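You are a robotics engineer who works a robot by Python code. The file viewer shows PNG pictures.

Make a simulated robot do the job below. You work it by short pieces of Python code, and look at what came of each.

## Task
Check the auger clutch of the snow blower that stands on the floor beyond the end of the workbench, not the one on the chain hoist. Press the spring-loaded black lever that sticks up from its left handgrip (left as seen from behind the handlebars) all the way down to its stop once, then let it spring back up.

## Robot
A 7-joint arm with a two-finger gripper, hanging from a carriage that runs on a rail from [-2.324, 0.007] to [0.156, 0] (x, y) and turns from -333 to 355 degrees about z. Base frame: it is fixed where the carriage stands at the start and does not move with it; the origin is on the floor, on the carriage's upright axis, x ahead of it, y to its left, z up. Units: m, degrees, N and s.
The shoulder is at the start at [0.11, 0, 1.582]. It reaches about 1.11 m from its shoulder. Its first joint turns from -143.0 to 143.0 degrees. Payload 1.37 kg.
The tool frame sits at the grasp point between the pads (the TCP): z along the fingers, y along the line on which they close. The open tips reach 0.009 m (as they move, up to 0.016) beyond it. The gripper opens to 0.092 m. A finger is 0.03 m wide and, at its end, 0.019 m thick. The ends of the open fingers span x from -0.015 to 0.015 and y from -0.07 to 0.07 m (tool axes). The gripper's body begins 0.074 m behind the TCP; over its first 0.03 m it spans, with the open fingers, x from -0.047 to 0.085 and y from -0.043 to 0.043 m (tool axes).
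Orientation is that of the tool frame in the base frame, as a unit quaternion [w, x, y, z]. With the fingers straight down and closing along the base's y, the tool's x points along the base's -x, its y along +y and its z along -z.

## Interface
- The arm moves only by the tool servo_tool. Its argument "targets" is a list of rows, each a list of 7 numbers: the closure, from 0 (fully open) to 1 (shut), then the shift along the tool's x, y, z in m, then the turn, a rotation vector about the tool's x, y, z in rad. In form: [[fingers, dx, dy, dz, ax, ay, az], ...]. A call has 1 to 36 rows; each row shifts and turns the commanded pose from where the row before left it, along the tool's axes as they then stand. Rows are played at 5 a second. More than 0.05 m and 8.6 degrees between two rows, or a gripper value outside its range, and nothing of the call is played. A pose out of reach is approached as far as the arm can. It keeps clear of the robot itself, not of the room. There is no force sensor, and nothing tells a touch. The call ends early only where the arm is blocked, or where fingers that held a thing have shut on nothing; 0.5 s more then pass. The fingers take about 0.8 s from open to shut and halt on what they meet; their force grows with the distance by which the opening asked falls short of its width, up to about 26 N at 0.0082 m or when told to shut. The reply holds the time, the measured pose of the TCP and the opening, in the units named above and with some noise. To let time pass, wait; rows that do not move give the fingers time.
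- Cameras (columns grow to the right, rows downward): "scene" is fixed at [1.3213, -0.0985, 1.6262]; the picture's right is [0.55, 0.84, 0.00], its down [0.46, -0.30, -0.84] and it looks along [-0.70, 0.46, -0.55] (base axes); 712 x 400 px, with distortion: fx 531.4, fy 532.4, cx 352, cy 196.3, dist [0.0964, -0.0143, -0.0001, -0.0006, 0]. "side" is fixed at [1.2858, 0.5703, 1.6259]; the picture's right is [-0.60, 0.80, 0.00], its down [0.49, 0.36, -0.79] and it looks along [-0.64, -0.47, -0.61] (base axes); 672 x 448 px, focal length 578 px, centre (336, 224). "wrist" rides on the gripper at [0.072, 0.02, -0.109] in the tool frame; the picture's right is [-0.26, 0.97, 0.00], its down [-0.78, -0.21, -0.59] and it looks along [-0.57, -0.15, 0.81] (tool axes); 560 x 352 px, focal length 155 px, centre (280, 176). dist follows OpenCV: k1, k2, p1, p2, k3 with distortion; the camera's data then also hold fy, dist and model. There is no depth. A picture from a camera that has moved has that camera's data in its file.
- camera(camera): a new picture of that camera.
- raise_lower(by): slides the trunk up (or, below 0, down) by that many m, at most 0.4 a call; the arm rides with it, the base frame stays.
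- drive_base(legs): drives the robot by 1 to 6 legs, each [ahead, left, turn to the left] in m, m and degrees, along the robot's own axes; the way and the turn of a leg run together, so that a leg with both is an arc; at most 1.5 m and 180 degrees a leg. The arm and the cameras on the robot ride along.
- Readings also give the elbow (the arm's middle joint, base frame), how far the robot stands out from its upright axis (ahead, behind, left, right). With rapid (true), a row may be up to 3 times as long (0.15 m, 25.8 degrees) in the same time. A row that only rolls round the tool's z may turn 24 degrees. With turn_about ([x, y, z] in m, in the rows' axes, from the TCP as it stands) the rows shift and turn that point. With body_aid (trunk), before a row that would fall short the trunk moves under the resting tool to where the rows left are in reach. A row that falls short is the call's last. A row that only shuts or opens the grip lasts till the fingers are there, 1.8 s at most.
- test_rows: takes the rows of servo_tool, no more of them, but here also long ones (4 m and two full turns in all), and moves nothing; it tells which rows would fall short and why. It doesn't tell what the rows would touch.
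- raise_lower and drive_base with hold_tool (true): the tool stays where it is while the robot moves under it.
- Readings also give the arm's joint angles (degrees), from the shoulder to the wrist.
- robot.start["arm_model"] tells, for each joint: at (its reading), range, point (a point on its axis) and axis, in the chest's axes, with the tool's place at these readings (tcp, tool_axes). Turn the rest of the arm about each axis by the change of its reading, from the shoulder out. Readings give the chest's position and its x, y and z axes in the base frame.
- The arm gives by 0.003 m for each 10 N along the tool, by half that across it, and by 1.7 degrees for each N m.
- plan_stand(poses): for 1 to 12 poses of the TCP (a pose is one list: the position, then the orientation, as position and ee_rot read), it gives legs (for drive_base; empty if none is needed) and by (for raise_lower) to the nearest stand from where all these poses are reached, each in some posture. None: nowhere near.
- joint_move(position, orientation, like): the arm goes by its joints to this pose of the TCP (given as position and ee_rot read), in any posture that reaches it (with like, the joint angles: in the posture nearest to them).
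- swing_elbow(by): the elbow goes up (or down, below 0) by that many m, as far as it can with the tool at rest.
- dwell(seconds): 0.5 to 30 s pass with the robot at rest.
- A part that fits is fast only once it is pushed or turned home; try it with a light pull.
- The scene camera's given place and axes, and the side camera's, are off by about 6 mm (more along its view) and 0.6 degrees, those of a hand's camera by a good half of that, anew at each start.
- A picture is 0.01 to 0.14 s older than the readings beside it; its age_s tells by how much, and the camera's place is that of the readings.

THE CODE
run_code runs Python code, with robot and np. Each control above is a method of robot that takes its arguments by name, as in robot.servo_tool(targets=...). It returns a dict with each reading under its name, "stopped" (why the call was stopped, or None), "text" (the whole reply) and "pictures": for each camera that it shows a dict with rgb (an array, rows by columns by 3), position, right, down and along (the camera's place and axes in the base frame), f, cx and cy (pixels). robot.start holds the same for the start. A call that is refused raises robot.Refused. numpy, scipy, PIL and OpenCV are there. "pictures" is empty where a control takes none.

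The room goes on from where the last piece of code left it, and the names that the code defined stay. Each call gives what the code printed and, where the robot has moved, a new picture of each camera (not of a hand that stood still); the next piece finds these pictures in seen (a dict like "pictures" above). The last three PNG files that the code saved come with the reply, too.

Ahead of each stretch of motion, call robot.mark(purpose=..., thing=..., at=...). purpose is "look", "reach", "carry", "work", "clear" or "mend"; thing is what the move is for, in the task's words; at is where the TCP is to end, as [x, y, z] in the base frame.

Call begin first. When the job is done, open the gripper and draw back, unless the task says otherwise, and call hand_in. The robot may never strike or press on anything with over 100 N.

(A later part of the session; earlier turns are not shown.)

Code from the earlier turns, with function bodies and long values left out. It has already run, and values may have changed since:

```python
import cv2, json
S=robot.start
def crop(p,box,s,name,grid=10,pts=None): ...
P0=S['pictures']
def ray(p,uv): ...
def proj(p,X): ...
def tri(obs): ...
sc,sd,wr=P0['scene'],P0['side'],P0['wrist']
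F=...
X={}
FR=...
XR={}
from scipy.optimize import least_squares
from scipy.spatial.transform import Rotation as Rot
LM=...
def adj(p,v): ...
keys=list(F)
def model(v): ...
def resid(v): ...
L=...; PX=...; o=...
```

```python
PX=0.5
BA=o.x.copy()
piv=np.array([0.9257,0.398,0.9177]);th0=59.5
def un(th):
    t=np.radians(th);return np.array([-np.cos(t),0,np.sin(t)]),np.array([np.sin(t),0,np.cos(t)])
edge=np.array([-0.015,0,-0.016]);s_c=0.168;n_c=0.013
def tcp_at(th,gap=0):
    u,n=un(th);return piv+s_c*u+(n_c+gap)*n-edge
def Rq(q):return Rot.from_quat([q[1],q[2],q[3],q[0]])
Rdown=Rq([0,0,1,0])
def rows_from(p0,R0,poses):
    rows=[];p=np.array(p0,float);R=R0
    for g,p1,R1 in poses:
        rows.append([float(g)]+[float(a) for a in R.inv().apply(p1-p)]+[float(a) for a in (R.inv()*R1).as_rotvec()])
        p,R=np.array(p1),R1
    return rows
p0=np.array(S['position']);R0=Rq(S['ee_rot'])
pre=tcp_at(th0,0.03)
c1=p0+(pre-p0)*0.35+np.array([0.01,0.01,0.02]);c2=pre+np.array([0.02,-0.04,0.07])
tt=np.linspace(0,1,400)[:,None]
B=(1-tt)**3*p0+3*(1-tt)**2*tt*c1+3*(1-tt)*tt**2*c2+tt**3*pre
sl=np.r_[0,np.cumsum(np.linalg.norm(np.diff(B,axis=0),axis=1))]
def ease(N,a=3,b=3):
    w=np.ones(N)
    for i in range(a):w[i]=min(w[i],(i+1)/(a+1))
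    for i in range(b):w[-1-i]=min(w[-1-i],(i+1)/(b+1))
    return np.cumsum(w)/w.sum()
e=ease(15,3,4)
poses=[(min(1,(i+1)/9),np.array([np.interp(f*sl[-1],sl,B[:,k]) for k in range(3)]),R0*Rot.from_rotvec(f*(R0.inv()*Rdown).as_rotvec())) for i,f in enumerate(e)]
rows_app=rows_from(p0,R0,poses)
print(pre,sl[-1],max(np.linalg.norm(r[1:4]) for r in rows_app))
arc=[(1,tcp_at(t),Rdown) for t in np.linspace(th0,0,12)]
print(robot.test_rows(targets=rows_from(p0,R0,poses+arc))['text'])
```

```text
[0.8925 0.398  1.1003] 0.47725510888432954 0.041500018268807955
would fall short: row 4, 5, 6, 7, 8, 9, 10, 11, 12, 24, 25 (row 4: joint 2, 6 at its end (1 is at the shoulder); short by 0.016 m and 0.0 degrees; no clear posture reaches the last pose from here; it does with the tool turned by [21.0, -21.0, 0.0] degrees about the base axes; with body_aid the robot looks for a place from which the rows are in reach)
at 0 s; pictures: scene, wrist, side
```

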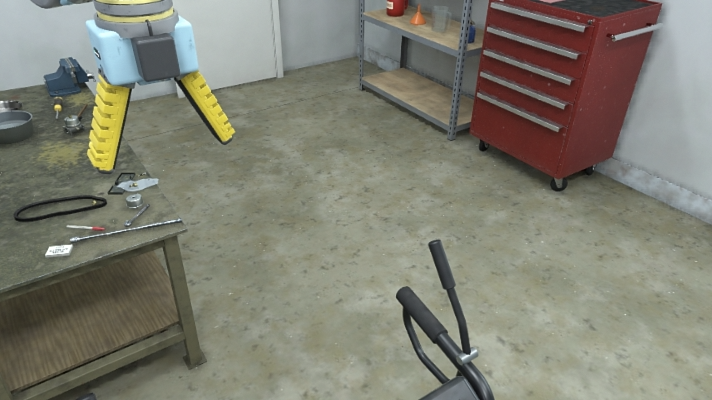

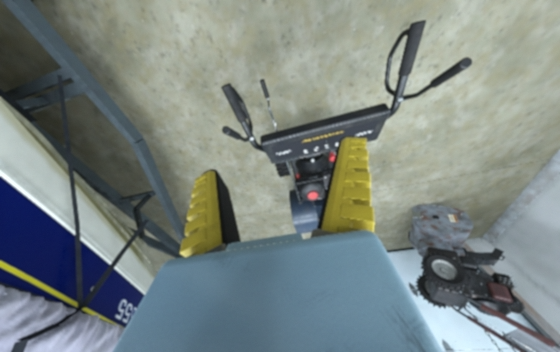

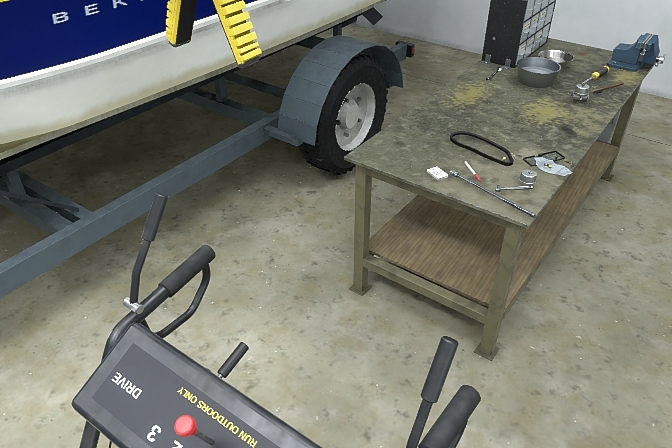

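```python
ps=[list(map(float,p))+[0,0,1,0] for p in [pre,pre+[0.02,0,0.08]]+[tcp_at(t) for t in (59.5,45,30,15,0,-3)]]
r=robot.plan_stand(poses=ps);print(r['text'])
AM=S['arm_model']
at=np.array(AM['at']);rng=np.array(AM['range']);pts=np.array(AM['point']);axs=np.array(AM['axis'])
def fk(q,full=False):
    R=np.eye(3);t=np.zeros(3);J=[]
    for i in range(7):
        J.append(R@pts[i]+t)
        Ri=Rot.from_rotvec(axs[i]*np.radians(q[i]-at[i])).as_matrix()
        t=t+R@(pts[i]-Ri@pts[i]);R=R@Ri
    out=R@np.array(AM['tcp'])+t,R@np.array(AM['tool_axes']).T
    return out+(np.array(J),) if full else out
def ik(p,R,q0,chest,yaw=0):
    Z=Rot.from_euler('z',yaw,degrees=True)
    pl=Z.inv().apply(p-chest);Rl=(Z.inv()*R).as_matrix()
    sc_=np.linalg.norm(axs,axis=1)
    def f(q):
        a,b=fk(q);return np.r_[(a-pl)*1000,Rot.from_matrix(b@Rl.T).as_rotvec()*300,(q-q0)*sc_*0.01]
    o=least_squares(f,np.clip(q0,rng[:,0]+.01,rng[:,1]-.01),bounds=(rng[:,0],rng[:,1]))
    return o.x,np.linalg.norm(o.fun[:6])
for dx,dz in [(0,0),(0,-.1),(0,-.2),(.1,0),(.15,0),(.15,-.1),(.15,-.2)]:
    ch=np.array([dx,0,1.497+dz]);q=at.copy();print(dx,dz)
    for p in ps:
        q,er=ik(np.array(p[:3]),Rdown,q,ch);print('   ',np.round(p[:3],3),np.round(q,1),round(er,1),fk(q,True)[2][3]+ch)
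```

```text
legs: None
by: None
0 0
    [0.892 0.398 1.1  ] [-31.1  26.2   2.1   7.9   0.8 -32.5  27.2] 121.8 [0.5641 0.2301 1.3601]
    [0.912 0.398 1.18 ] [-30.5  28.3   2.1   7.9   0.4 -34.2  26.5] 129.6 [0.5704 0.2279 1.4041]
    [0.867 0.398 1.085] [-31.9  25.7   2.1   7.9   0.9 -32.6  28. ] 105.1 [0.5595 0.2354 1.351 ]
    [0.831 0.398 1.062] [-33.   25.    2.1   7.9   1.1 -32.7  29.2] 83.4 [0.5522 0.2428 1.3363]
    [0.802 0.398 1.029] [-34.1  24.    2.1   7.9   1.3 -32.2  30.3] 69.3 [0.5435 0.2479 1.316 ]
    [0.782 0.398 0.99 ] [-34.8  22.9   2.1   7.9   1.5 -31.2  31.1] 65.4 [0.5341 0.2494 1.2924]
    [0.773 0.398 0.947] [-35.2  21.7   2.1   7.9   1.7 -29.8  31.6] 72.2 [0.5248 0.247  1.2682]
    [0.772 0.398 0.938] [-35.2  21.4   2.1   7.9   1.7 -29.5  31.6] 74.8 [0.5231 0.2461 1.2636]
0 -0.1
    [0.892 0.398 1.1  ] [-31.1  28.8   2.1   7.9   0.3 -35.2  27. ] 114.2 [0.5684 0.2329 1.3157]
    [0.912 0.398 1.18 ] [-30.5  30.8   2.    7.9  -0.2 -36.6  26.3] 130.9 [0.5694 0.2281 1.359 ]
    [0.867 0.398 1.085] [-31.8  28.4   2.1   7.9   0.4 -35.5  27.8] 95.7 [0.565  0.2389 1.3076]
    [0.831 0.398 1.062] [-33.   27.8   2.1   7.9   0.5 -35.8  29. ] 71.2 [0.5595 0.2475 1.2942]
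    [0.802 0.398 1.029] [-34.   26.8   2.1   7.9   0.7 -35.5  30.1] 53.0 [0.5534 0.2543 1.2743]
    [0.782 0.398 0.99 ] [-34.8  25.7   2.1   7.9   1.  -34.7  30.9] 44.0 [0.547  0.2577 1.2501]
    [0.773 0.398 0.947] [-35.1  24.4   2.1   7.9   1.2 -33.4  31.4] 45.4 [0.5406 0.2571 1.224 ]
    [0.772 0.398 0.938] [-35.1  24.2   2.1   7.9   1.3 -33.1  31.4] 46.9 [0.5394 0.2565 1.2189]
0 -0.2
    [0.892 0.398 1.1  ] [-31.1  31.4   2.    7.9  -0.3 -37.7  26.9] 117.9 [0.5659 0.2323 1.2714]
    [0.912 0.398 1.18 ] [-30.5  33.4   1.9   7.9  -0.8 -38.7  26.2] 143.1 [0.5619 0.225  1.3122]
    [0.867 0.398 1.085] [-31.9  31.1   2.    7.9  -0.3 -38.1  27.7] 98.0 [0.5633 0.2388 1.2647]
    [0.831 0.398 1.062] [-33.   30.6   2.    7.9  -0.1 -38.5  28.9] 70.9 [0.5593 0.2482 1.2532]
    [0.802 0.398 1.029] [-34.   29.7   2.1   7.9   0.1 -38.5  29.9] 48.8 [0.5557 0.2564 1.2348]
    [0.782 0.398 0.99 ] [-34.7  28.6   2.1   7.9   0.3 -37.9  30.7] 34.9 [0.5524 0.2617 1.211 ]
    [0.773 0.398 0.947] [-35.1  27.3   2.1   7.9   0.6 -36.8  31.2] 30.9 [0.5495 0.2632 1.1843]
    [0.772 0.398 0.938] [-35.1  27.1   2.1   7.9   0.7 -36.5  31.2] 31.4 [0.5489 0.2629 1.1789]
0.1 0
    [0.892 0.398 1.1  ] [-34.4  26.    2.1   7.9   0.9 -34.8  30.5] 49.9 [0.6497 0.2554 1.3569]
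    [0.912 0.398 1.18 ] [-33.6  28.3   2.1   7.9   0.4 -36.8  29.6] 57.0 [0.6572 0.2529 1.4052]
    [0.867 0.398 1.085] [-35.3  25.5   2.1   7.9   1.  -34.9  31.5] 34.2 [0.6438 0.2617 1.3464]
    [0.831 0.398 1.062] [-36.8  24.7   2.1   7.9   1.2 -34.8  33. ] 14.0 [0.6342 0.2703 1.3298]
    [0.802 0.398 1.029] [-38.1  23.6   2.1   7.9   1.4 -34.1  34.4] 1.5 [0.6231 0.276  1.3073]
    [0.782 0.398 0.99 ] [-37.5  21.5   1.    9.6   0.9 -34.4  35.9] 0.0 [0.6076 0.2717 1.2655]
    [0.773 0.398 0.947] [-39.5  21.    2.1   7.9   1.9 -31.3  35.9] 7.2 [0.6009 0.2738 1.2557]
    [0.772 0.398 0.938] [-39.5  20.8   2.1   7.9   1.9 -31.   35.9] 10.0 [0.599  0.2726 1.2507]
0.15 0
    [0.892 0.398 1.1  ] [-36.3  25.9   2.1   7.9   0.9 -35.9  32.5] 15.3 [0.6906 0.2697 1.3544]
    [0.912 0.398 1.18 ] [-35.5  28.3   2.1   7.9   0.4 -38.1  31.5] 21.8 [0.6988 0.2672 1.405 ]
    [0.867 0.398 1.085] [-37.4  25.4   2.1   7.9   1.1 -35.9  33.6] 0.1 [0.6837 0.2765 1.3431]
    [0.831 0.398 1.062] [-19.3  25.7 -12.9   5.   -5.6 -32.7  43.7] 0.0 [0.6801 0.2538 1.3561]
    [0.802 0.398 1.029] [-15.2  24.7 -17.    4.1  -8.8 -31.   47.6] 0.0 [0.6663 0.2497 1.3415]
    [0.782 0.398 0.99 ] [-15.4  23.2 -17.5   4.  -11.5 -29.7  48.9] 0.0 [0.6546 0.2524 1.3161]
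    [0.773 0.398 0.947] [-19.5  21.6 -14.7   4.7 -12.1 -28.8  47.3] 0.0 [0.6452 0.2599 1.2818]
    [0.772 0.398 0.938] [-21.   21.3 -13.6   4.9 -11.7 -28.7  46.6] 0.0 [0.6434 0.2619 1.2738]
0.15 -0.1
    [0.892 0.398 1.1  ] [-36.3  29.    2.1   7.7   0.2 -39.   32.2] 7.4 [0.6954 0.2737 1.3196]
    [0.912 0.398 1.18 ] [-35.5  32.2   2.    5.9  -0.5 -39.   31.3] 25.3 [0.6947 0.2657 1.3875]
    [0.867 0.398 1.085] [-36.3  31.2   1.2   2.   -0.2 -33.9  33.8] 0.0 [0.6893 0.2792 1.3664]
    [0.831 0.398 1.062] [-36.2  32.6  -0.1  -2.8   0.  -28.9  36.3] 0.0 [0.6793 0.2863 1.3959]
    [0.802 0.398 1.029] [-36.6  32.5  -0.9  -5.2   0.2 -25.6  38.4] 0.0 [0.6726 0.2958 1.394 ]
    [0.782 0.398 0.99 ] [-37.2  31.5  -1.3  -6.1   0.2 -23.3  39.8] 0.0 [0.6696 0.3047 1.3729]
    [0.773 0.398 0.947] [-37.7  29.8  -1.3  -5.7  -0.  -22.3  40.4] 0.0 [0.669  0.3099 1.3378]
    [0.772 0.398 0.938] [-37.7  29.4  -1.3  -5.4  -0.1 -22.2  40.4] 0.0 [0.669  0.3103 1.3294]
0.15 -0.2
    [0.892 0.398 1.1  ] [-36.3  33.4   2.    4.7  -0.8 -39.   32.1] 15.3 [0.6869 0.2692 1.3126]
    [0.912 0.398 1.18 ] [-35.6  36.1   1.9   3.6  -1.4 -39.   31.2] 44.5 [0.6767 0.2549 1.3678]
    [0.867 0.398 1.085] [-37.2  33.8   1.8   3.   -0.8 -37.8  33.3] 0.0 [0.6804 0.2756 1.3216]
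    [0.831 0.398 1.062] [-37.7  35.9   1.   -2.8  -0.6 -32.1  35.7] 0.0 [0.6637 0.2779 1.3629]
    [0.802 0.398 1.029] [-38.3  36.2   0.4  -5.9  -0.3 -28.3  37.6] 0.0 [0.6554 0.2855 1.3691]
    [0.782 0.398 0.99 ] [-38.9  35.5   0.   -7.5  -0.  -25.5  38.8] 0.0 [0.6541 0.2952 1.3556]
    [0.773 0.398 0.947] [-39.2  34.1  -0.1  -7.9   0.1 -23.6  39.4] 0.0 [0.6581 0.3038 1.3277]
    [0.772 0.398 0.938] [-39.2  33.8  -0.2  -7.8   0.1 -23.4  39.5] 0.0 [0.6593 0.305  1.3207]
at 0 s; pictures: scene, wrist, side
```

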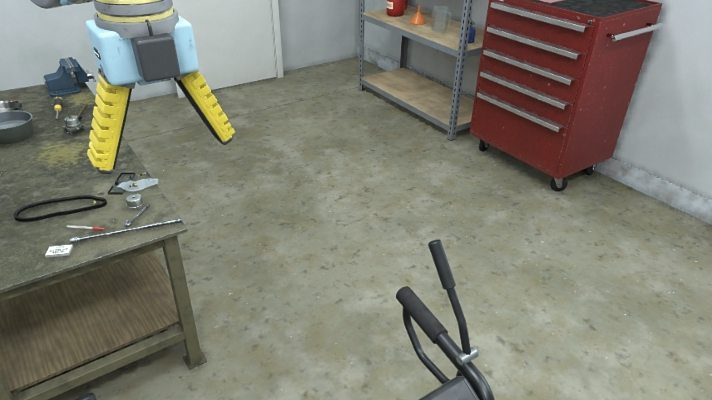

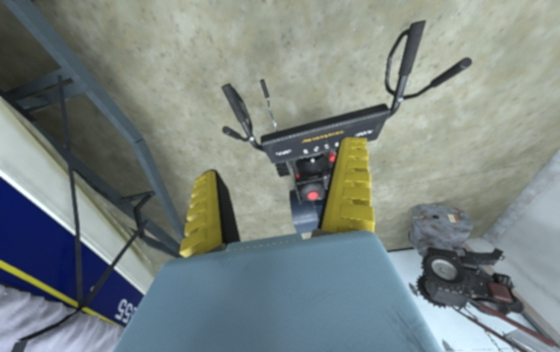

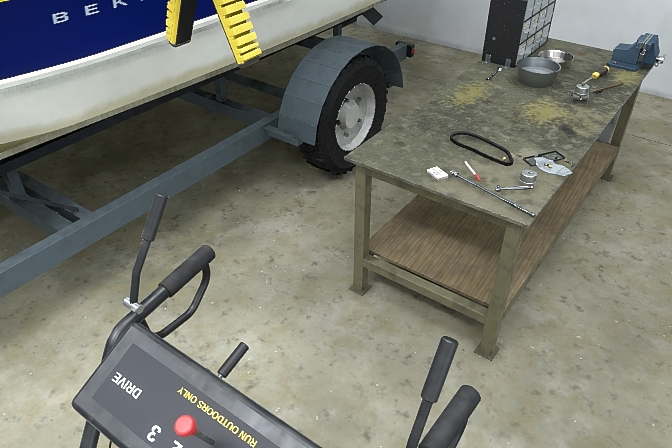

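```python
def qw(R):
    x,y,z,w=R.as_quat();return [float(w),float(x),float(y),float(z)]
for p in ps:
    print(np.round(p[:3],3),robot.plan_stand(poses=[p])['text'].replace('\n',' '))
    print('     ',robot.test_rows(targets=rows_from(p0,R0,[(1,np.array(p[:3]),Rdown)]))['text'])
print(robot.plan_stand(poses=[ps[0]]+ps[2:])['text'])
print(robot.plan_stand(poses=ps[2:])['text'])
```

```text
[0.892 0.398 1.1  ] legs: [[0.1528, -0.0004, 0.0], [0.0, 0.0, 30.0]] by: -0.1
      would fall short: row 1 (row 1: the arm can't take that pose from this posture; short by 0.342 m and 0.0 degrees; no clear posture reaches the last pose from here; with body_aid the robot looks for a place from which the rows are in reach)
[0.912 0.398 1.18 ] legs: None by: None
      would fall short: row 1 (row 1: joint 2, 6 at its end (1 is at the shoulder); short by 0.348 m and 0.0 degrees; no clear posture reaches the last pose from here; with body_aid the robot looks for a place from which the rows are in reach)
[0.867 0.398 1.085] legs: [[0.1528, -0.0004, 0.0]] by: -0.2
      would fall short: row 1 (row 1: the arm can't take that pose from this posture; short by 0.31 m and 0.0 degrees; no clear posture reaches the last pose from here; with body_aid the robot looks for a place from which the rows are in reach)
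[0.831 0.398 1.062] legs: [[0.15, -0.0004, 0.0]] by: -0.2
      would fall short: row 1 (row 1: the arm can't take that pose from this posture; short by 0.256 m and 0.0 degrees; no clear posture reaches the last pose from here; it does with the tool turned by [21.0, -21.0, 0.0] degrees about the base axes; with body_aid the robot looks for a place from which the rows are in reach)
[0.802 0.398 1.029] legs: [[0.15, -0.0004, 0.0]] by: -0.1
      would fall short: row 1 (row 1: the arm can't take that pose from this posture; short by 0.207 m and 0.0 degrees; no clear posture reaches the last pose from here; it does with the tool turned by [21.0, -21.0, 0.0] degrees about the base axes; with body_aid the robot looks for a place from which the rows are in reach)
[0.782 0.398 0.99 ] legs: [[0.15, -0.0004, 0.0]] by: -0.1
      would fall short: row 1 (row 1: the arm can't take that pose from this posture; short by 0.181 m and 0.0 degrees; no clear posture reaches the last pose from here; it does with the tool turned by [21.0, -21.0, 0.0] degrees about the base axes; with body_aid the robot looks for a place from which the rows are in reach)
[0.773 0.398 0.947] legs: [[0.15, -0.0004, 0.0]] by: -0.2
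      would fall short: row 1 (row 1: the arm can't take that pose from this posture; short by 0.187 m and 0.0 degrees; no clear posture reaches the last pose from here; it does with the tool turned by [21.0, -21.0, 0.0] degrees about the base axes; with body_aid the robot looks for a place from which the rows are in reach)
[0.772 0.398 0.938] legs: [[0.15, -0.0004, 0.0]] by: -0.2
      would fall short: row 1 (row 1: the arm can't take that pose from this posture; short by 0.19 m and 0.0 degrees; no clear posture reaches the last pose from here; it does with the tool turned by [21.0, -21.0, 0.0] degrees about the base axes; with body_aid the robot looks for a place from which the rows are in reach)
legs: [[0.1528, -0.0004, 0.0], [0.0, 0.0, 30.0]]
by: -0.1
legs: [[0.1528, -0.0004, 0.0]]
by: -0.2
at 0 s; pictures: scene, wrist, side
```

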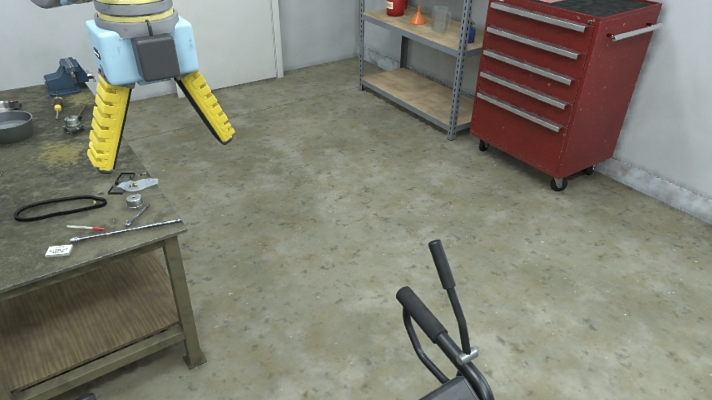

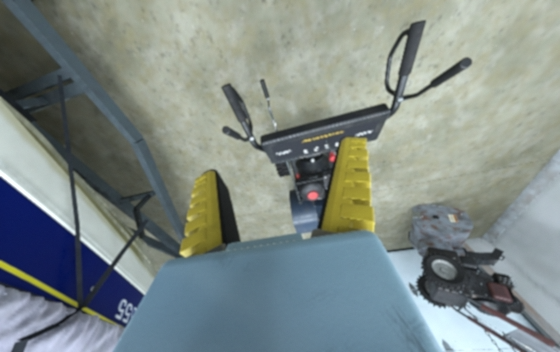

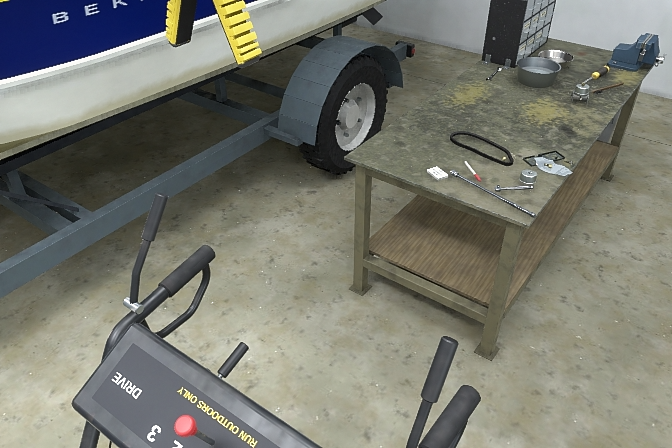

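```python
def Rlean(a): # fingers point toward +x by a degrees
    return Rot.from_euler('y',-a,degrees=True)*Rdown
edge_t=np.array([0.015,0,0.016])
def tcp_at(th,gap=0,lean=0):
    u,n=un(th);return piv+s_c*u+(n_c+gap)*n-Rlean(lean).apply(edge_t)
def bez(a,b,c,d,fr):
    tt=np.linspace(0,1,400)[:,None]
    B=(1-tt)**3*a+3*(1-tt)**2*tt*b+3*(1-tt)*tt**2*c+tt**3*d
    sl=np.r_[0,np.cumsum(np.linalg.norm(np.diff(B,axis=0),axis=1))]
    return [np.array([np.interp(f*sl[-1],sl,B[:,k]) for k in range(3)]) for f in fr]
def slerp(A,B,f):return A*Rot.from_rotvec(f*(A.inv()*B).as_rotvec())
yaw=28.5;Z=Rot.from_euler('z',yaw,degrees=True)
for dz in (-.08,-.12,-.16):
  for lean in (0,6,12):
    off=np.array([0.15,0,dz])
    pa=Z.apply(p0)+off;Ra=Z*R0
    pre=tcp_at(th0,0.02,lean)
    e=ease(8,2,3)
    path=[(1,p,slerp(Ra,Rlean(lean),f)) for p,f in zip(bez(pa,pa+(pre-pa)/3,pre+[0,0,0.04],pre,e),e)]
    for t in np.linspace(th0,0,9):
        l=lean*max(0,(t-5)/(th0-5));path.append((1,tcp_at(t,0,l),Rlean(l)))
    virt=[(g,Z.inv().apply(p-off),Z.inv()*R) for g,p,R in path]
    q=at.copy();Q=[]
    for g,p,R in virt:
        q,er=ik(p,R,q,np.array([0,0,1.497]));Q.append(np.r_[q,er])
    Q=np.array(Q)
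    print(dz,lean,np.round(pa,3),robot.test_rows(targets=rows_from(p0,R0,virt))['text'][:150])
    print('    min',np.round(Q[7:].min(0),1),'max',np.round(Q[7:].max(0),1))
```

```text
-0.08 0 [0.844 0.396 1.282] every row is in reach
    min [-43.1  25.8  11.8  -0.2   0.1 -36.1  15.3   0. ] max [-17.1  30.   28.    4.9  10.3 -27.3  22.2   0. ]
-0.08 6 [0.844 0.396 1.282] every row is in reach
    min [-44.2  25.8  18.4  -0.3  -2.4 -33.   15.1   0. ] max [-27.3  30.3  28.8   3.6  10.2 -27.2  18.6   0. ]
-0.08 12 [0.844 0.396 1.282] every row is in reach
    min [-46.4  25.8  23.3  -0.3  -4.5 -30.5  14.8   0. ] max [-35.3  30.5  30.1   3.   10.3 -27.3  16.5   0. ]
-0.12 0 [0.844 0.396 1.242] every row is in reach
    min [-45.4  27.7  12.   -0.4  -3.5 -37.2  14.7   0. ] max [-17.6  31.5  29.5   4.8   6.  -28.3  21.7   0. ]
-0.12 6 [0.844 0.396 1.242] every row is in reach
    min [-46.3  27.7  18.4  -0.4  -5.9 -34.2  14.6   0. ] max [-27.7  31.9  30.1   3.6   5.9 -28.2  18.    0. ]
-0.12 12 [0.844 0.396 1.242] every row is in reach
    min [-48.3  27.6  23.3  -0.3  -8.3 -31.8  14.3   0. ] max [-35.9  32.1  31.2   3.2   6.1 -28.3  15.8   0. ]
-0.16 0 [0.844 0.396 1.202] every row is in reach
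    min [-47.3  29.6  11.2  -0.3  -7.4 -38.5  14.4   0. ] max [-16.8  33.1  30.7   4.9   0.9 -29.4  21.9   0. ]
-0.16 6 [0.844 0.396 1.202] every row is in reach
    min [-47.9  29.6  17.7  -0.3  -9.9 -35.5  14.3   0. ] max [-27.3  33.5  31.    3.7   0.9 -29.4  17.9   0. ]
-0.16 12 [0.844 0.396 1.202] every row is in reach
    min [-49.7  29.6  22.7  -0.2 -12.4 -33.1  13.9   0. ] max [-35.6  33.8  31.8   3.4   1.2 -29.5  15.5   0. ]
at 0 s; pictures: scene, wrist, side
```

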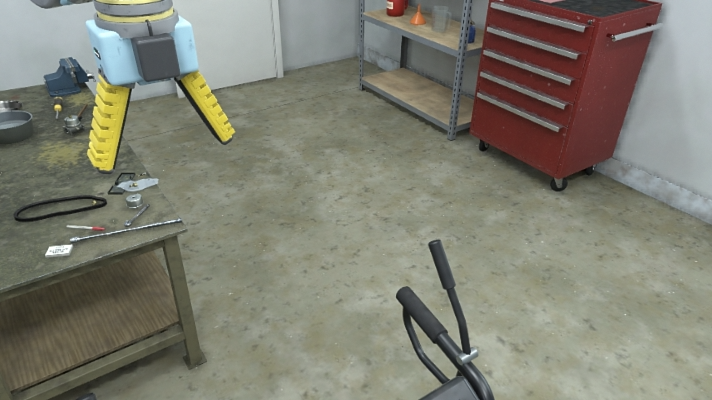

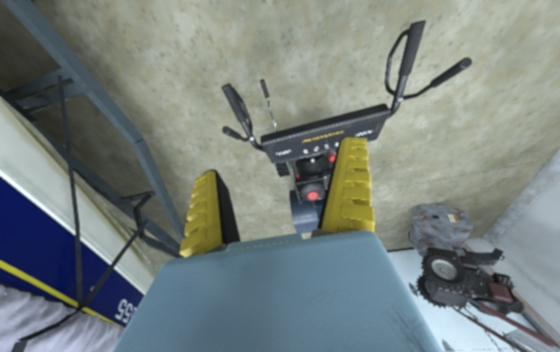

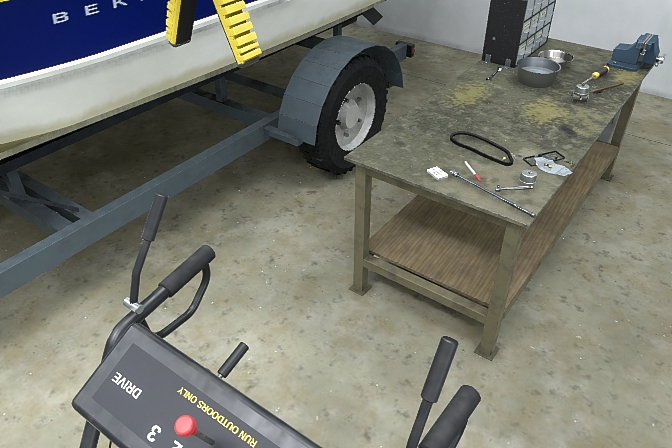

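```python
def show(r):
    print(r['text'])
robot.mark(purpose="reach",thing="black lever on the left handgrip of the snow blower",at=[float(a) for a in tcp_at(th0,0.02,4)])
r=robot.drive_base(legs=[[0.15,-0.0004,0],[0,0,28.5]]);show(r)
if r['stopped'] is None:
    W1=robot.camera(camera='wrist')['pictures']['wrist']
    r=robot.raise_lower(by=-0.11);show(r)
```

```text
time_s: 2.6
position: [0.8453, 0.3937, 1.3624]
ee_rot: [0.002, -0.244, 0.97, -0.002]
finger_gap: 0.0917
joint angles: [-25.0, 37.4, 14.7, 2.3, -12.3, -39.4, -8.4]
elbow: [0.6321, 0.3173, 1.5798]
trunk travel left (down, up): [-0.413, 0.168]
robot x, y, heading: [0.1505, -0.0002, 28.2]
stands out: [0.857, 0.14, 0.152, 0.103]
chest position: [0.1513, -0.001, 1.4974]
chest axes: [[0.8804, 0.4742, 0.0], [-0.4742, 0.8804, 0.0002], [0.0001, -0.0001, 1.0]]
time_s: 4.7
position: [0.8462, 0.3938, 1.2537]
ee_rot: [0.001, -0.244, 0.97, 0.0]
finger_gap: 0.0917
joint angles: [-25.1, 37.3, 14.8, 2.5, -12.1, -39.5, -8.5]
elbow: [0.634, 0.3168, 1.4721]
trunk travel left (down, up): [-0.303, 0.278]
robot x, y, heading: [0.1505, -0.0001, 28.2]
stands out: [0.857, 0.14, 0.152, 0.103]
chest position: [0.1501, -0.0015, 1.3876]
chest axes: [[0.8808, 0.4734, -0.0001], [-0.4734, 0.8808, 0.0], [0.0001, 0.0, 1.0]]
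at 5 s; pictures: scene, wrist, side
```

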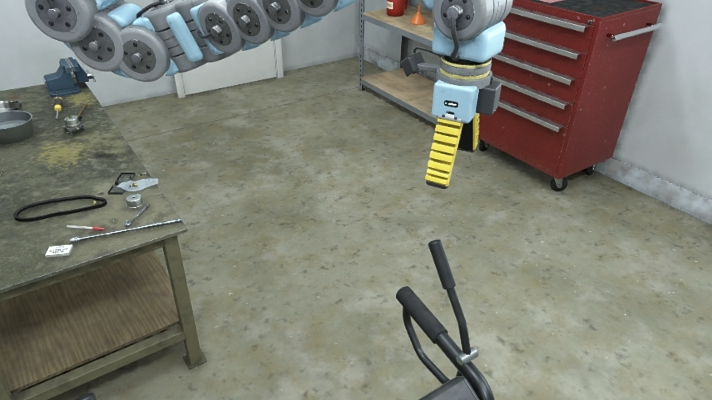

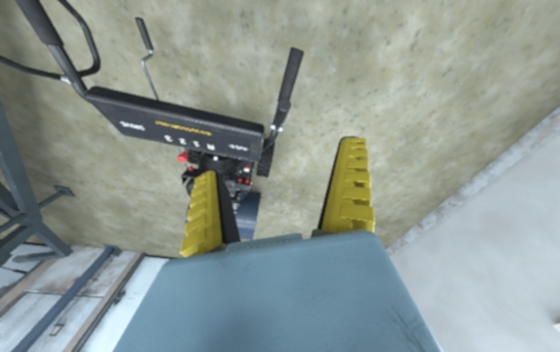

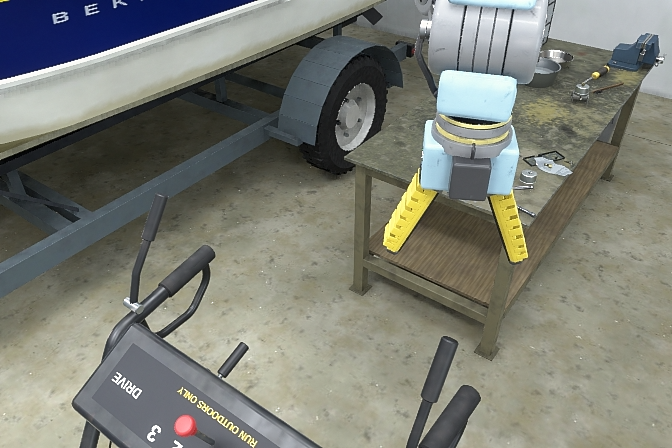

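```python
W2=seen['wrist'];P1=dict(seen);r_stand=r
print(proj(W2,L),proj(W1,L))
crop(W2,(215,35,330,165),8,'a.png',pts=proj(W2,L))
crop(W1,(225,35,330,150),8,'b.png',pts=proj(W1,L))
```

```text
[[285.2377 105.3013]
 [280.214  120.0863]
 [277.6332 128.1567]
 [274.6925 129.0031]
 [298.0149  50.157 ]
 [283.3151 102.5709]] [[283.8177  92.8376]
 [280.1977 106.7444]
 [278.1486 115.0088]
 [275.6913 117.0916]
 [294.6784  51.3287]
 [282.9314  94.6809]]
at 5 s; pictures: a.png, b.png
```

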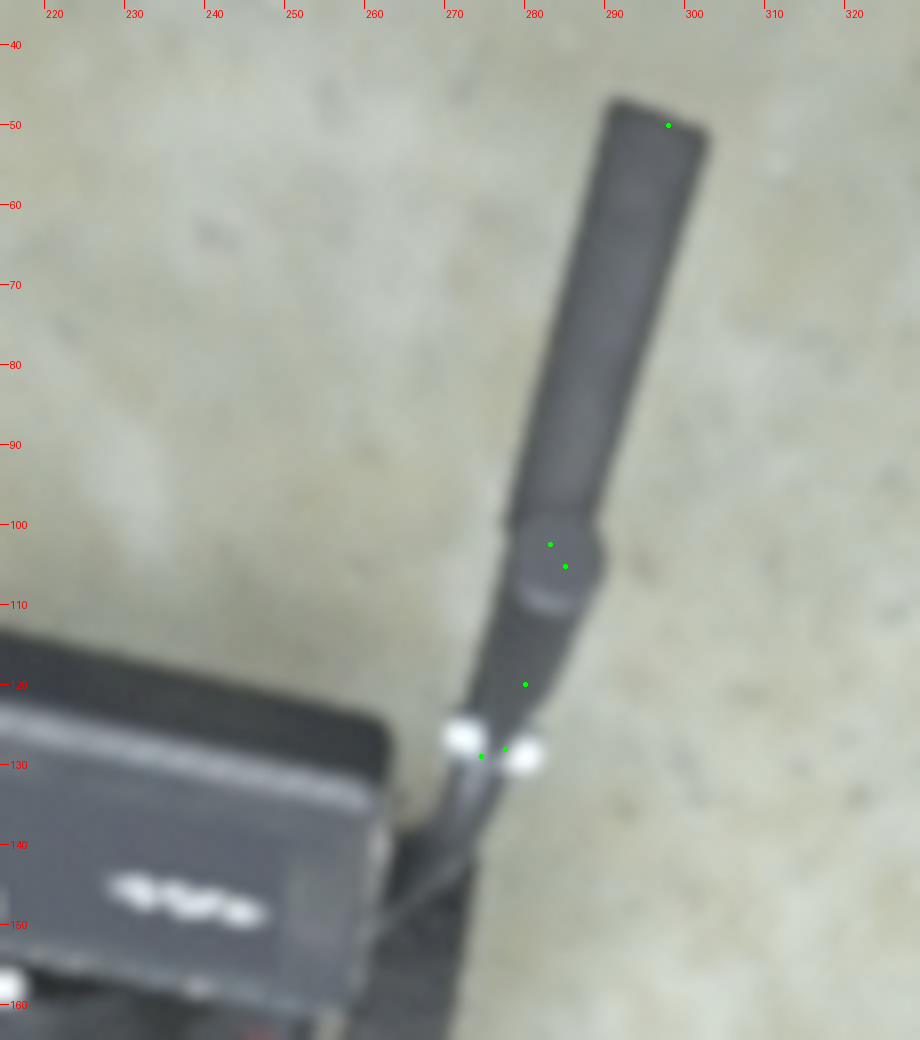

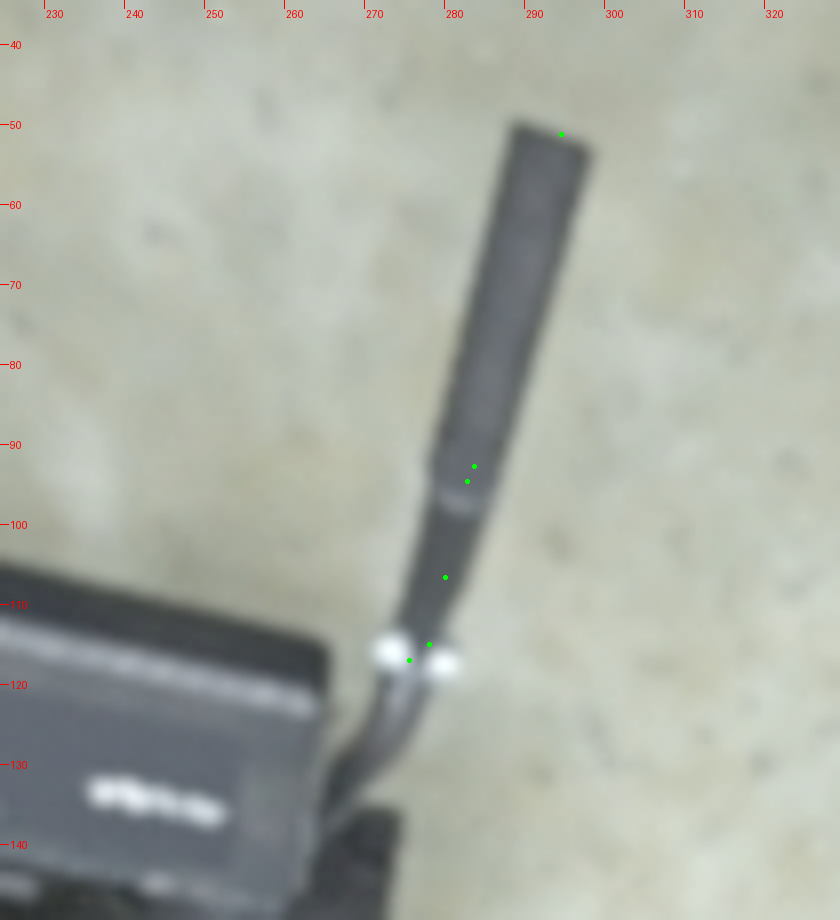

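```python
pa=np.array(r['position']);Ra=Rq(r['ee_rot'])
pre=tcp_at(th0,0.018,4)
e=ease(9,2,3)
PP=bez(pa,pa+(pre-pa)/3+[0.005,0,0],pre+[0,0,0.05],pre,e)
path=[(min(1,(i+1)/5),p,slerp(Ra,Rlean(4),f)) for i,(p,f) in enumerate(zip(PP,e))]
rows=rows_from(pa,Ra,path)
t=robot.test_rows(targets=rows)['text'];print(t,pre)
if 'every row' in t:
    robot.mark(purpose="reach",thing="black lever on the left handgrip of the snow blower",at=[float(a) for a in pre])
    r=robot.servo_tool(targets=rows);show(r)
    cmd=(pre,Rlean(4))
```

```text
every row is in reach [0.881  0.398  1.0952]
time_s: 6.9
position: [0.8815, 0.3967, 1.0946]
ee_rot: [0.035, -0.001, 0.999, 0.001]
finger_gap: 0.0
joint angles: [-27.5, 32.6, 17.8, 1.4, -5.8, -32.6, 19.2]
elbow: [0.6477, 0.3204, 1.3556]
joints allow a turn about the tool's z of: [150.0, -190.0]
trunk travel left (down, up): [-0.303, 0.278]
robot x, y, heading: [0.1505, -0.0002, 28.2]
stands out: [0.878, 0.14, 0.153, 0.104]
chest position: [0.15, -0.0014, 1.3877]
chest axes: [[0.8808, 0.4734, -0.0001], [-0.4734, 0.8808, 0.0001], [0.0001, 0.0, 1.0]]
at 7 s; pictures: scene, wrist, side
```

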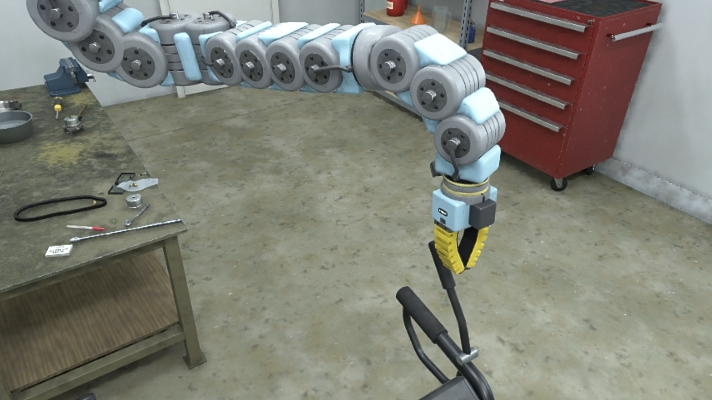

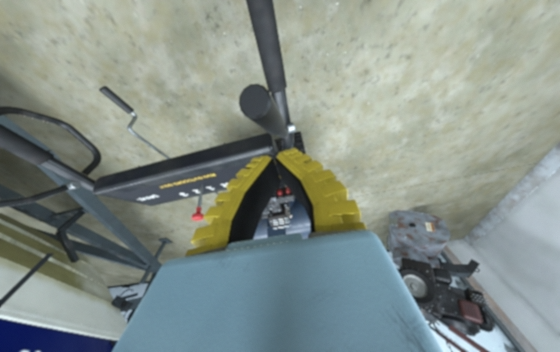

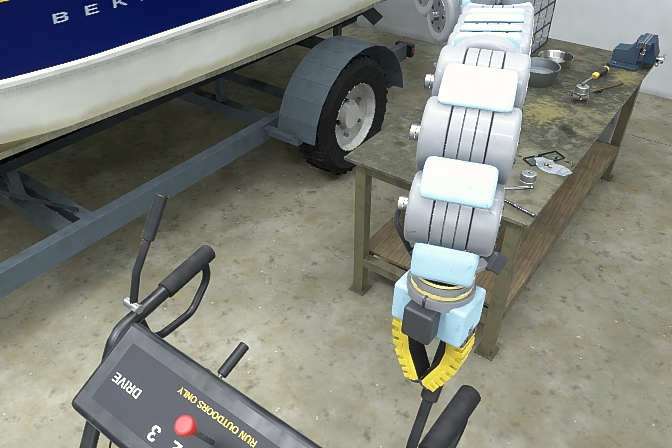

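```python
P2=dict(seen);W3=seen['wrist'];r_pre=r
scA,sdA,_=model(BA)[0]
def withimg(c,p):
    q=dict(c);q['rgb']=p['rgb'];return q
def tipcorners(r,z=0.014):
    p=np.array(r['position']);R=Rq(r['ee_rot'])
    return p+R.apply([[.015,0,z],[-.015,0,z],[.015,.012,z],[.015,-.012,z],[-.015,.012,z],[-.015,-.012,z]])
crop(W3,(220,60,330,190),8,'a.png',pts=proj(W3,np.r_[L,tipcorners(r)])-.5)
crop(seen['scene'],(415,215,505,305),10,'b.png',pts=proj(scA,np.r_[L,tipcorners(r)])-.5)
crop(seen['side'],(380,320,490,430),8,'c.png',pts=proj(sdA,np.r_[L,tipcorners(r)])-.5)
```

```text
at 7 s; pictures: a.png, b.png, c.png
```

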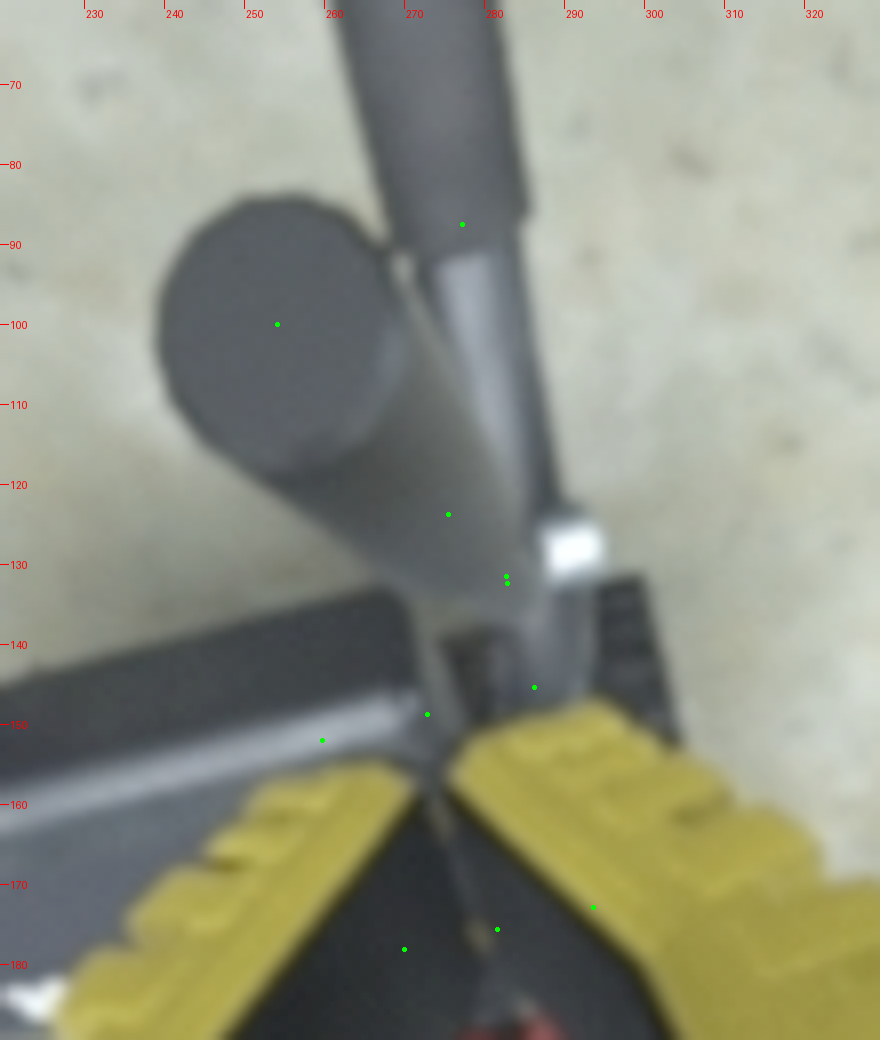

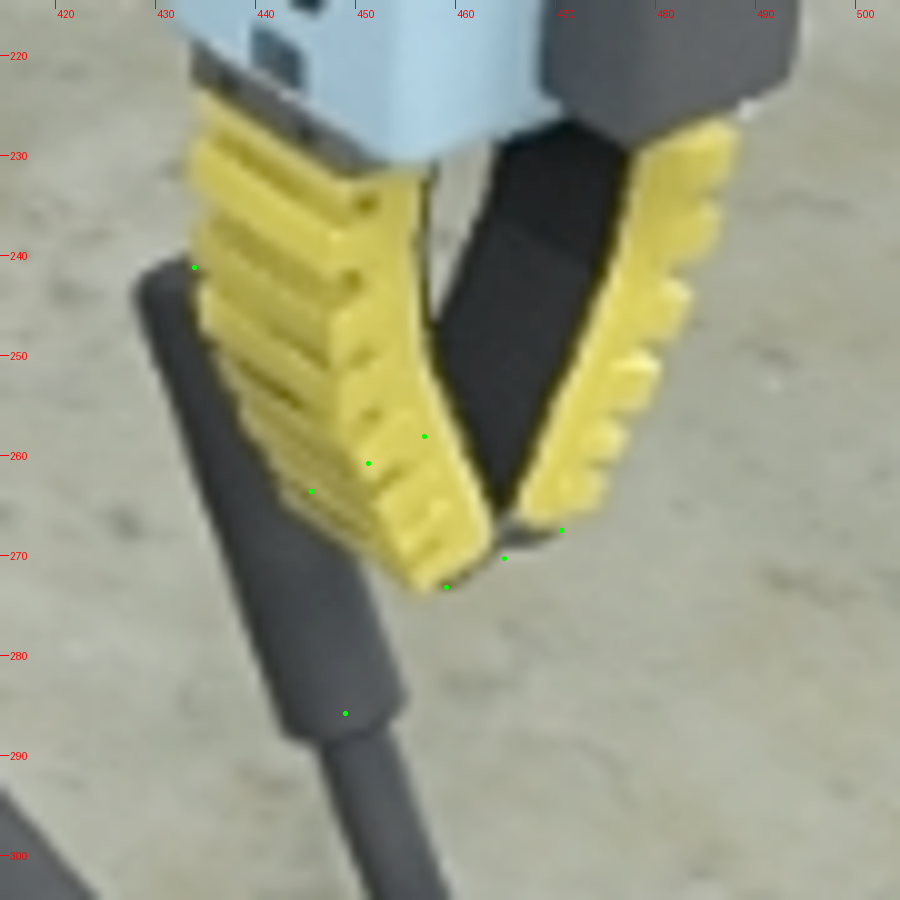

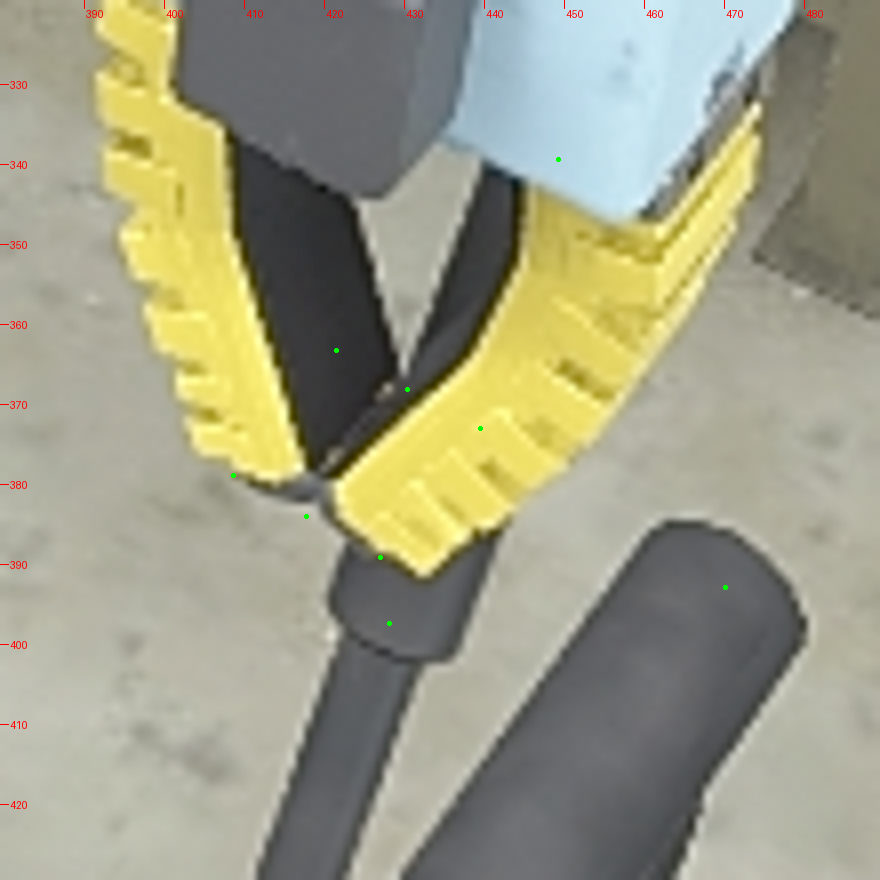

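```python
def camR(p):return np.stack([p['right'],p['down'],p['along']],1)
def adjW(p,v):
    T=camR(p)@camR(wr).T
    return adj(p,np.r_[T@v[:3],T@v[3:]])
EX=[(W1,'tip',(282.3,94)),(W1,'pivot',(276.6,116.6)),(W1,'gripend',(293.6,51.3)),
    (W2,'tip',(284.1,104.6)),(W2,'pivot',(276.2,127.8)),(W2,'gripend',(297,48.8)),
    (W3,'tip',(254.6,101))]
def resid2(v):
    r=list(resid(v));cams,L,Rr,M=model(v)
    for p,k,uv in EX:
        r+=list((proj(adjW(p,v[12:18]),L[keys.index(k)])[0]-uv-PX)/(1.5 if p is W3 else .7))
    c=tipcorners(r_pre,0.011)[1]
    r+=list((proj(cams[0],c)[0]-(464.7,268.5)-PX)/1.)+list((proj(cams[1],c)[0]-(419,381.8)-PX)/1.2)
    return np.array(r)
o=least_squares(resid2,BA,x_scale=0.01);BA2=o.x
cams,L2,Rr,M=model(o.x);print(o.cost,o.x[18:20]);print(o.x[:18].reshape(3,6))
sig=np.sqrt(np.diag(np.linalg.inv(o.jac.T@o.jac)))
for i,k in enumerate(keys):print(k,L2[i],sig[20+3*i:23+3*i])
scA,sdA,_=cams
# pin direction from its two ends
def onz(p,uv,z):
    o_,d=ray(p,np.array(uv)+PX);return o_+d*(z-o_[2])/d[2]
zp=L2[3][2]
print(onz(scA,(459.2,359.8),zp),onz(scA,(474.5,351.3),zp))
print(onz(sdA,(126,300.3),zp),onz(sdA,(139.7,309.5),zp))
```

```text
23.329135750917256 [-0.0011  0.134 ]
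[[ 0.0025 -0.001  -0.0018  0.005   0.002  -0.0085]
 [-0.0007 -0.0016 -0.0016 -0.0063  0.0015 -0.0031]
 [ 0.      0.0002  0.0014  0.0008 -0.0003  0.0006]]
tip [0.8249 0.3973 1.0902] [0.001  0.001  0.0014]
sleeve0 [0.8678 0.3992 1.0252] [0.0012 0.0011 0.0015]
bend [0.9032 0.4013 0.9734] [0.0013 0.0016 0.002 ]
pivot [0.9256 0.3995 0.9147] [0.0013 0.0015 0.0019]
gripend [0.7399 0.4116 0.9049] [0.0012 0.0011 0.0018]
grip0 [0.8566 0.4063 0.8939] [0.0015 0.0017 0.0024]
[0.9248 0.3837 0.9147] [0.9257 0.4176 0.9147]
[ 0.9243 -0.1518  0.9147] [ 0.9245 -0.1147  0.9147]
at 7 s; pictures: none, as the robot has not moved
```

```python
piv=np.array([0.9255,0.3992,0.915]);th0=60.1;edge_t=np.array([0.015,0,0.012]);s_c=0.172
def lean_at(t):return 4*np.clip((t-8)/(th0-8),0,1)
def pose_at(t,gap=0):
    l=lean_at(t);return tcp_at(t,gap,l),Rlean(l)
def theta_of(r):
    c=np.array(r['position'])+Rq(r['ee_rot']).apply(edge_t)-piv
    rr=np.hypot(c[0],c[2]);return np.degrees(np.arctan2(c[2],-c[0])-np.arcsin(n_c/rr)),np.sqrt(rr**2-n_c**2)
ts,ss=theta_of(r);print(ts,ss)
TH=ts+(19-ts)*ease(12,2,2)
path=[(1,)+pose_at(t) for t in TH]
rows=rows_from(cmd[0],cmd[1],path)
t=robot.test_rows(targets=rows)['text'];print(t)
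if 'every row' in t:
    robot.mark(purpose="work",thing="black lever on the left handgrip of the snow blower",at=[float(a) for a in pose_at(5)[0]])
    r=robot.servo_tool(targets=rows);show(r)
    cmd=path[-1][1:]
    print(cmd[0],np.array(r['position'])-cmd[0],theta_of(r))
```

```text
66.53934678017937 0.17594917551375222
every row is in reach
time_s: 9.7
position: [0.7829, 0.3998, 0.9982]
ee_rot: [0.012, -0.001, 1.0, -0.001]
finger_gap: 0.0
joint angles: [-58.7, 30.4, 35.8, 0.0, -1.6, -29.8, 15.4]
elbow: [0.5598, 0.3366, 1.3002]
joints allow a turn about the tool's z of: [150.0, -200.0]
trunk travel left (down, up): [-0.303, 0.278]
robot x, y, heading: [0.1505, -0.0001, 28.2]
stands out: [0.804, 0.139, 0.235, 0.106]
chest position: [0.1516, -0.0004, 1.3883]
chest axes: [[0.8808, 0.4734, 0.0009], [-0.4734, 0.8808, 0.0], [-0.0008, -0.0004, 1.0]]
[0.7819 0.3992 0.9955] [0.001  0.0006 0.0027] (np.float64(19.922996383416486), np.float64(0.17203346450083776))
at 10 s; pictures: scene, wrist, side
```

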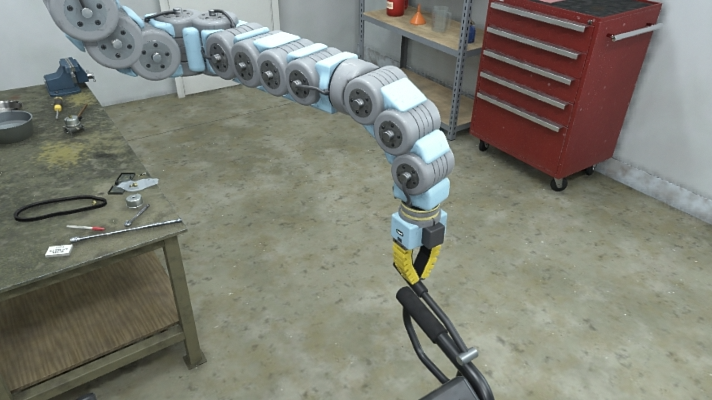

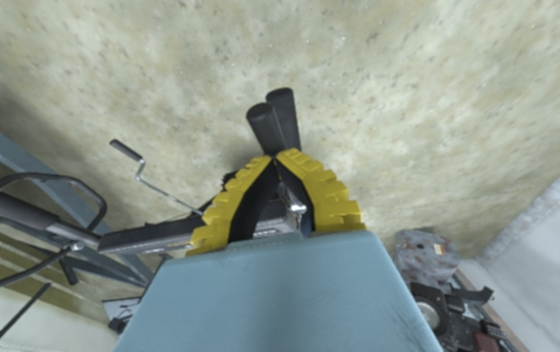

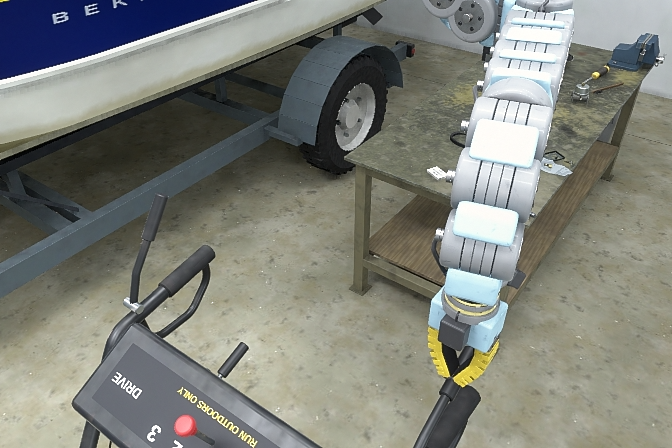

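```python
def lever_pts(t):
    return piv+Rot.from_euler('y',t-th0,degrees=True).apply(L2[:4]-piv)
def look(r,t=None):
    t=theta_of(r)[0] if t is None else t
    Q=np.r_[lever_pts(t),L2[4:]]
    crop(seen['wrist'],(225,70,335,225),6,'a.png',pts=proj(adjW(seen['wrist'],BA2[12:18]),Q)-.5)
    crop(seen['scene'],(380,240,500,385),7,'b.png',pts=proj(scA,Q)-.5)
    crop(seen['side'],(400,340,510,448),8,'c.png',pts=proj(sdA,Q)-.5)
look(r);P3=dict(seen);r_19=r
print(robot.test_rows(targets=rows_from(cmd[0],cmd[1],[(1,)+pose_at(t) for t in (15,11,7,3,0,-2)]))['text'])
```

```text
every row is in reach
at 10 s; pictures: scene, wrist, side, a.png, b.png, c.png
```

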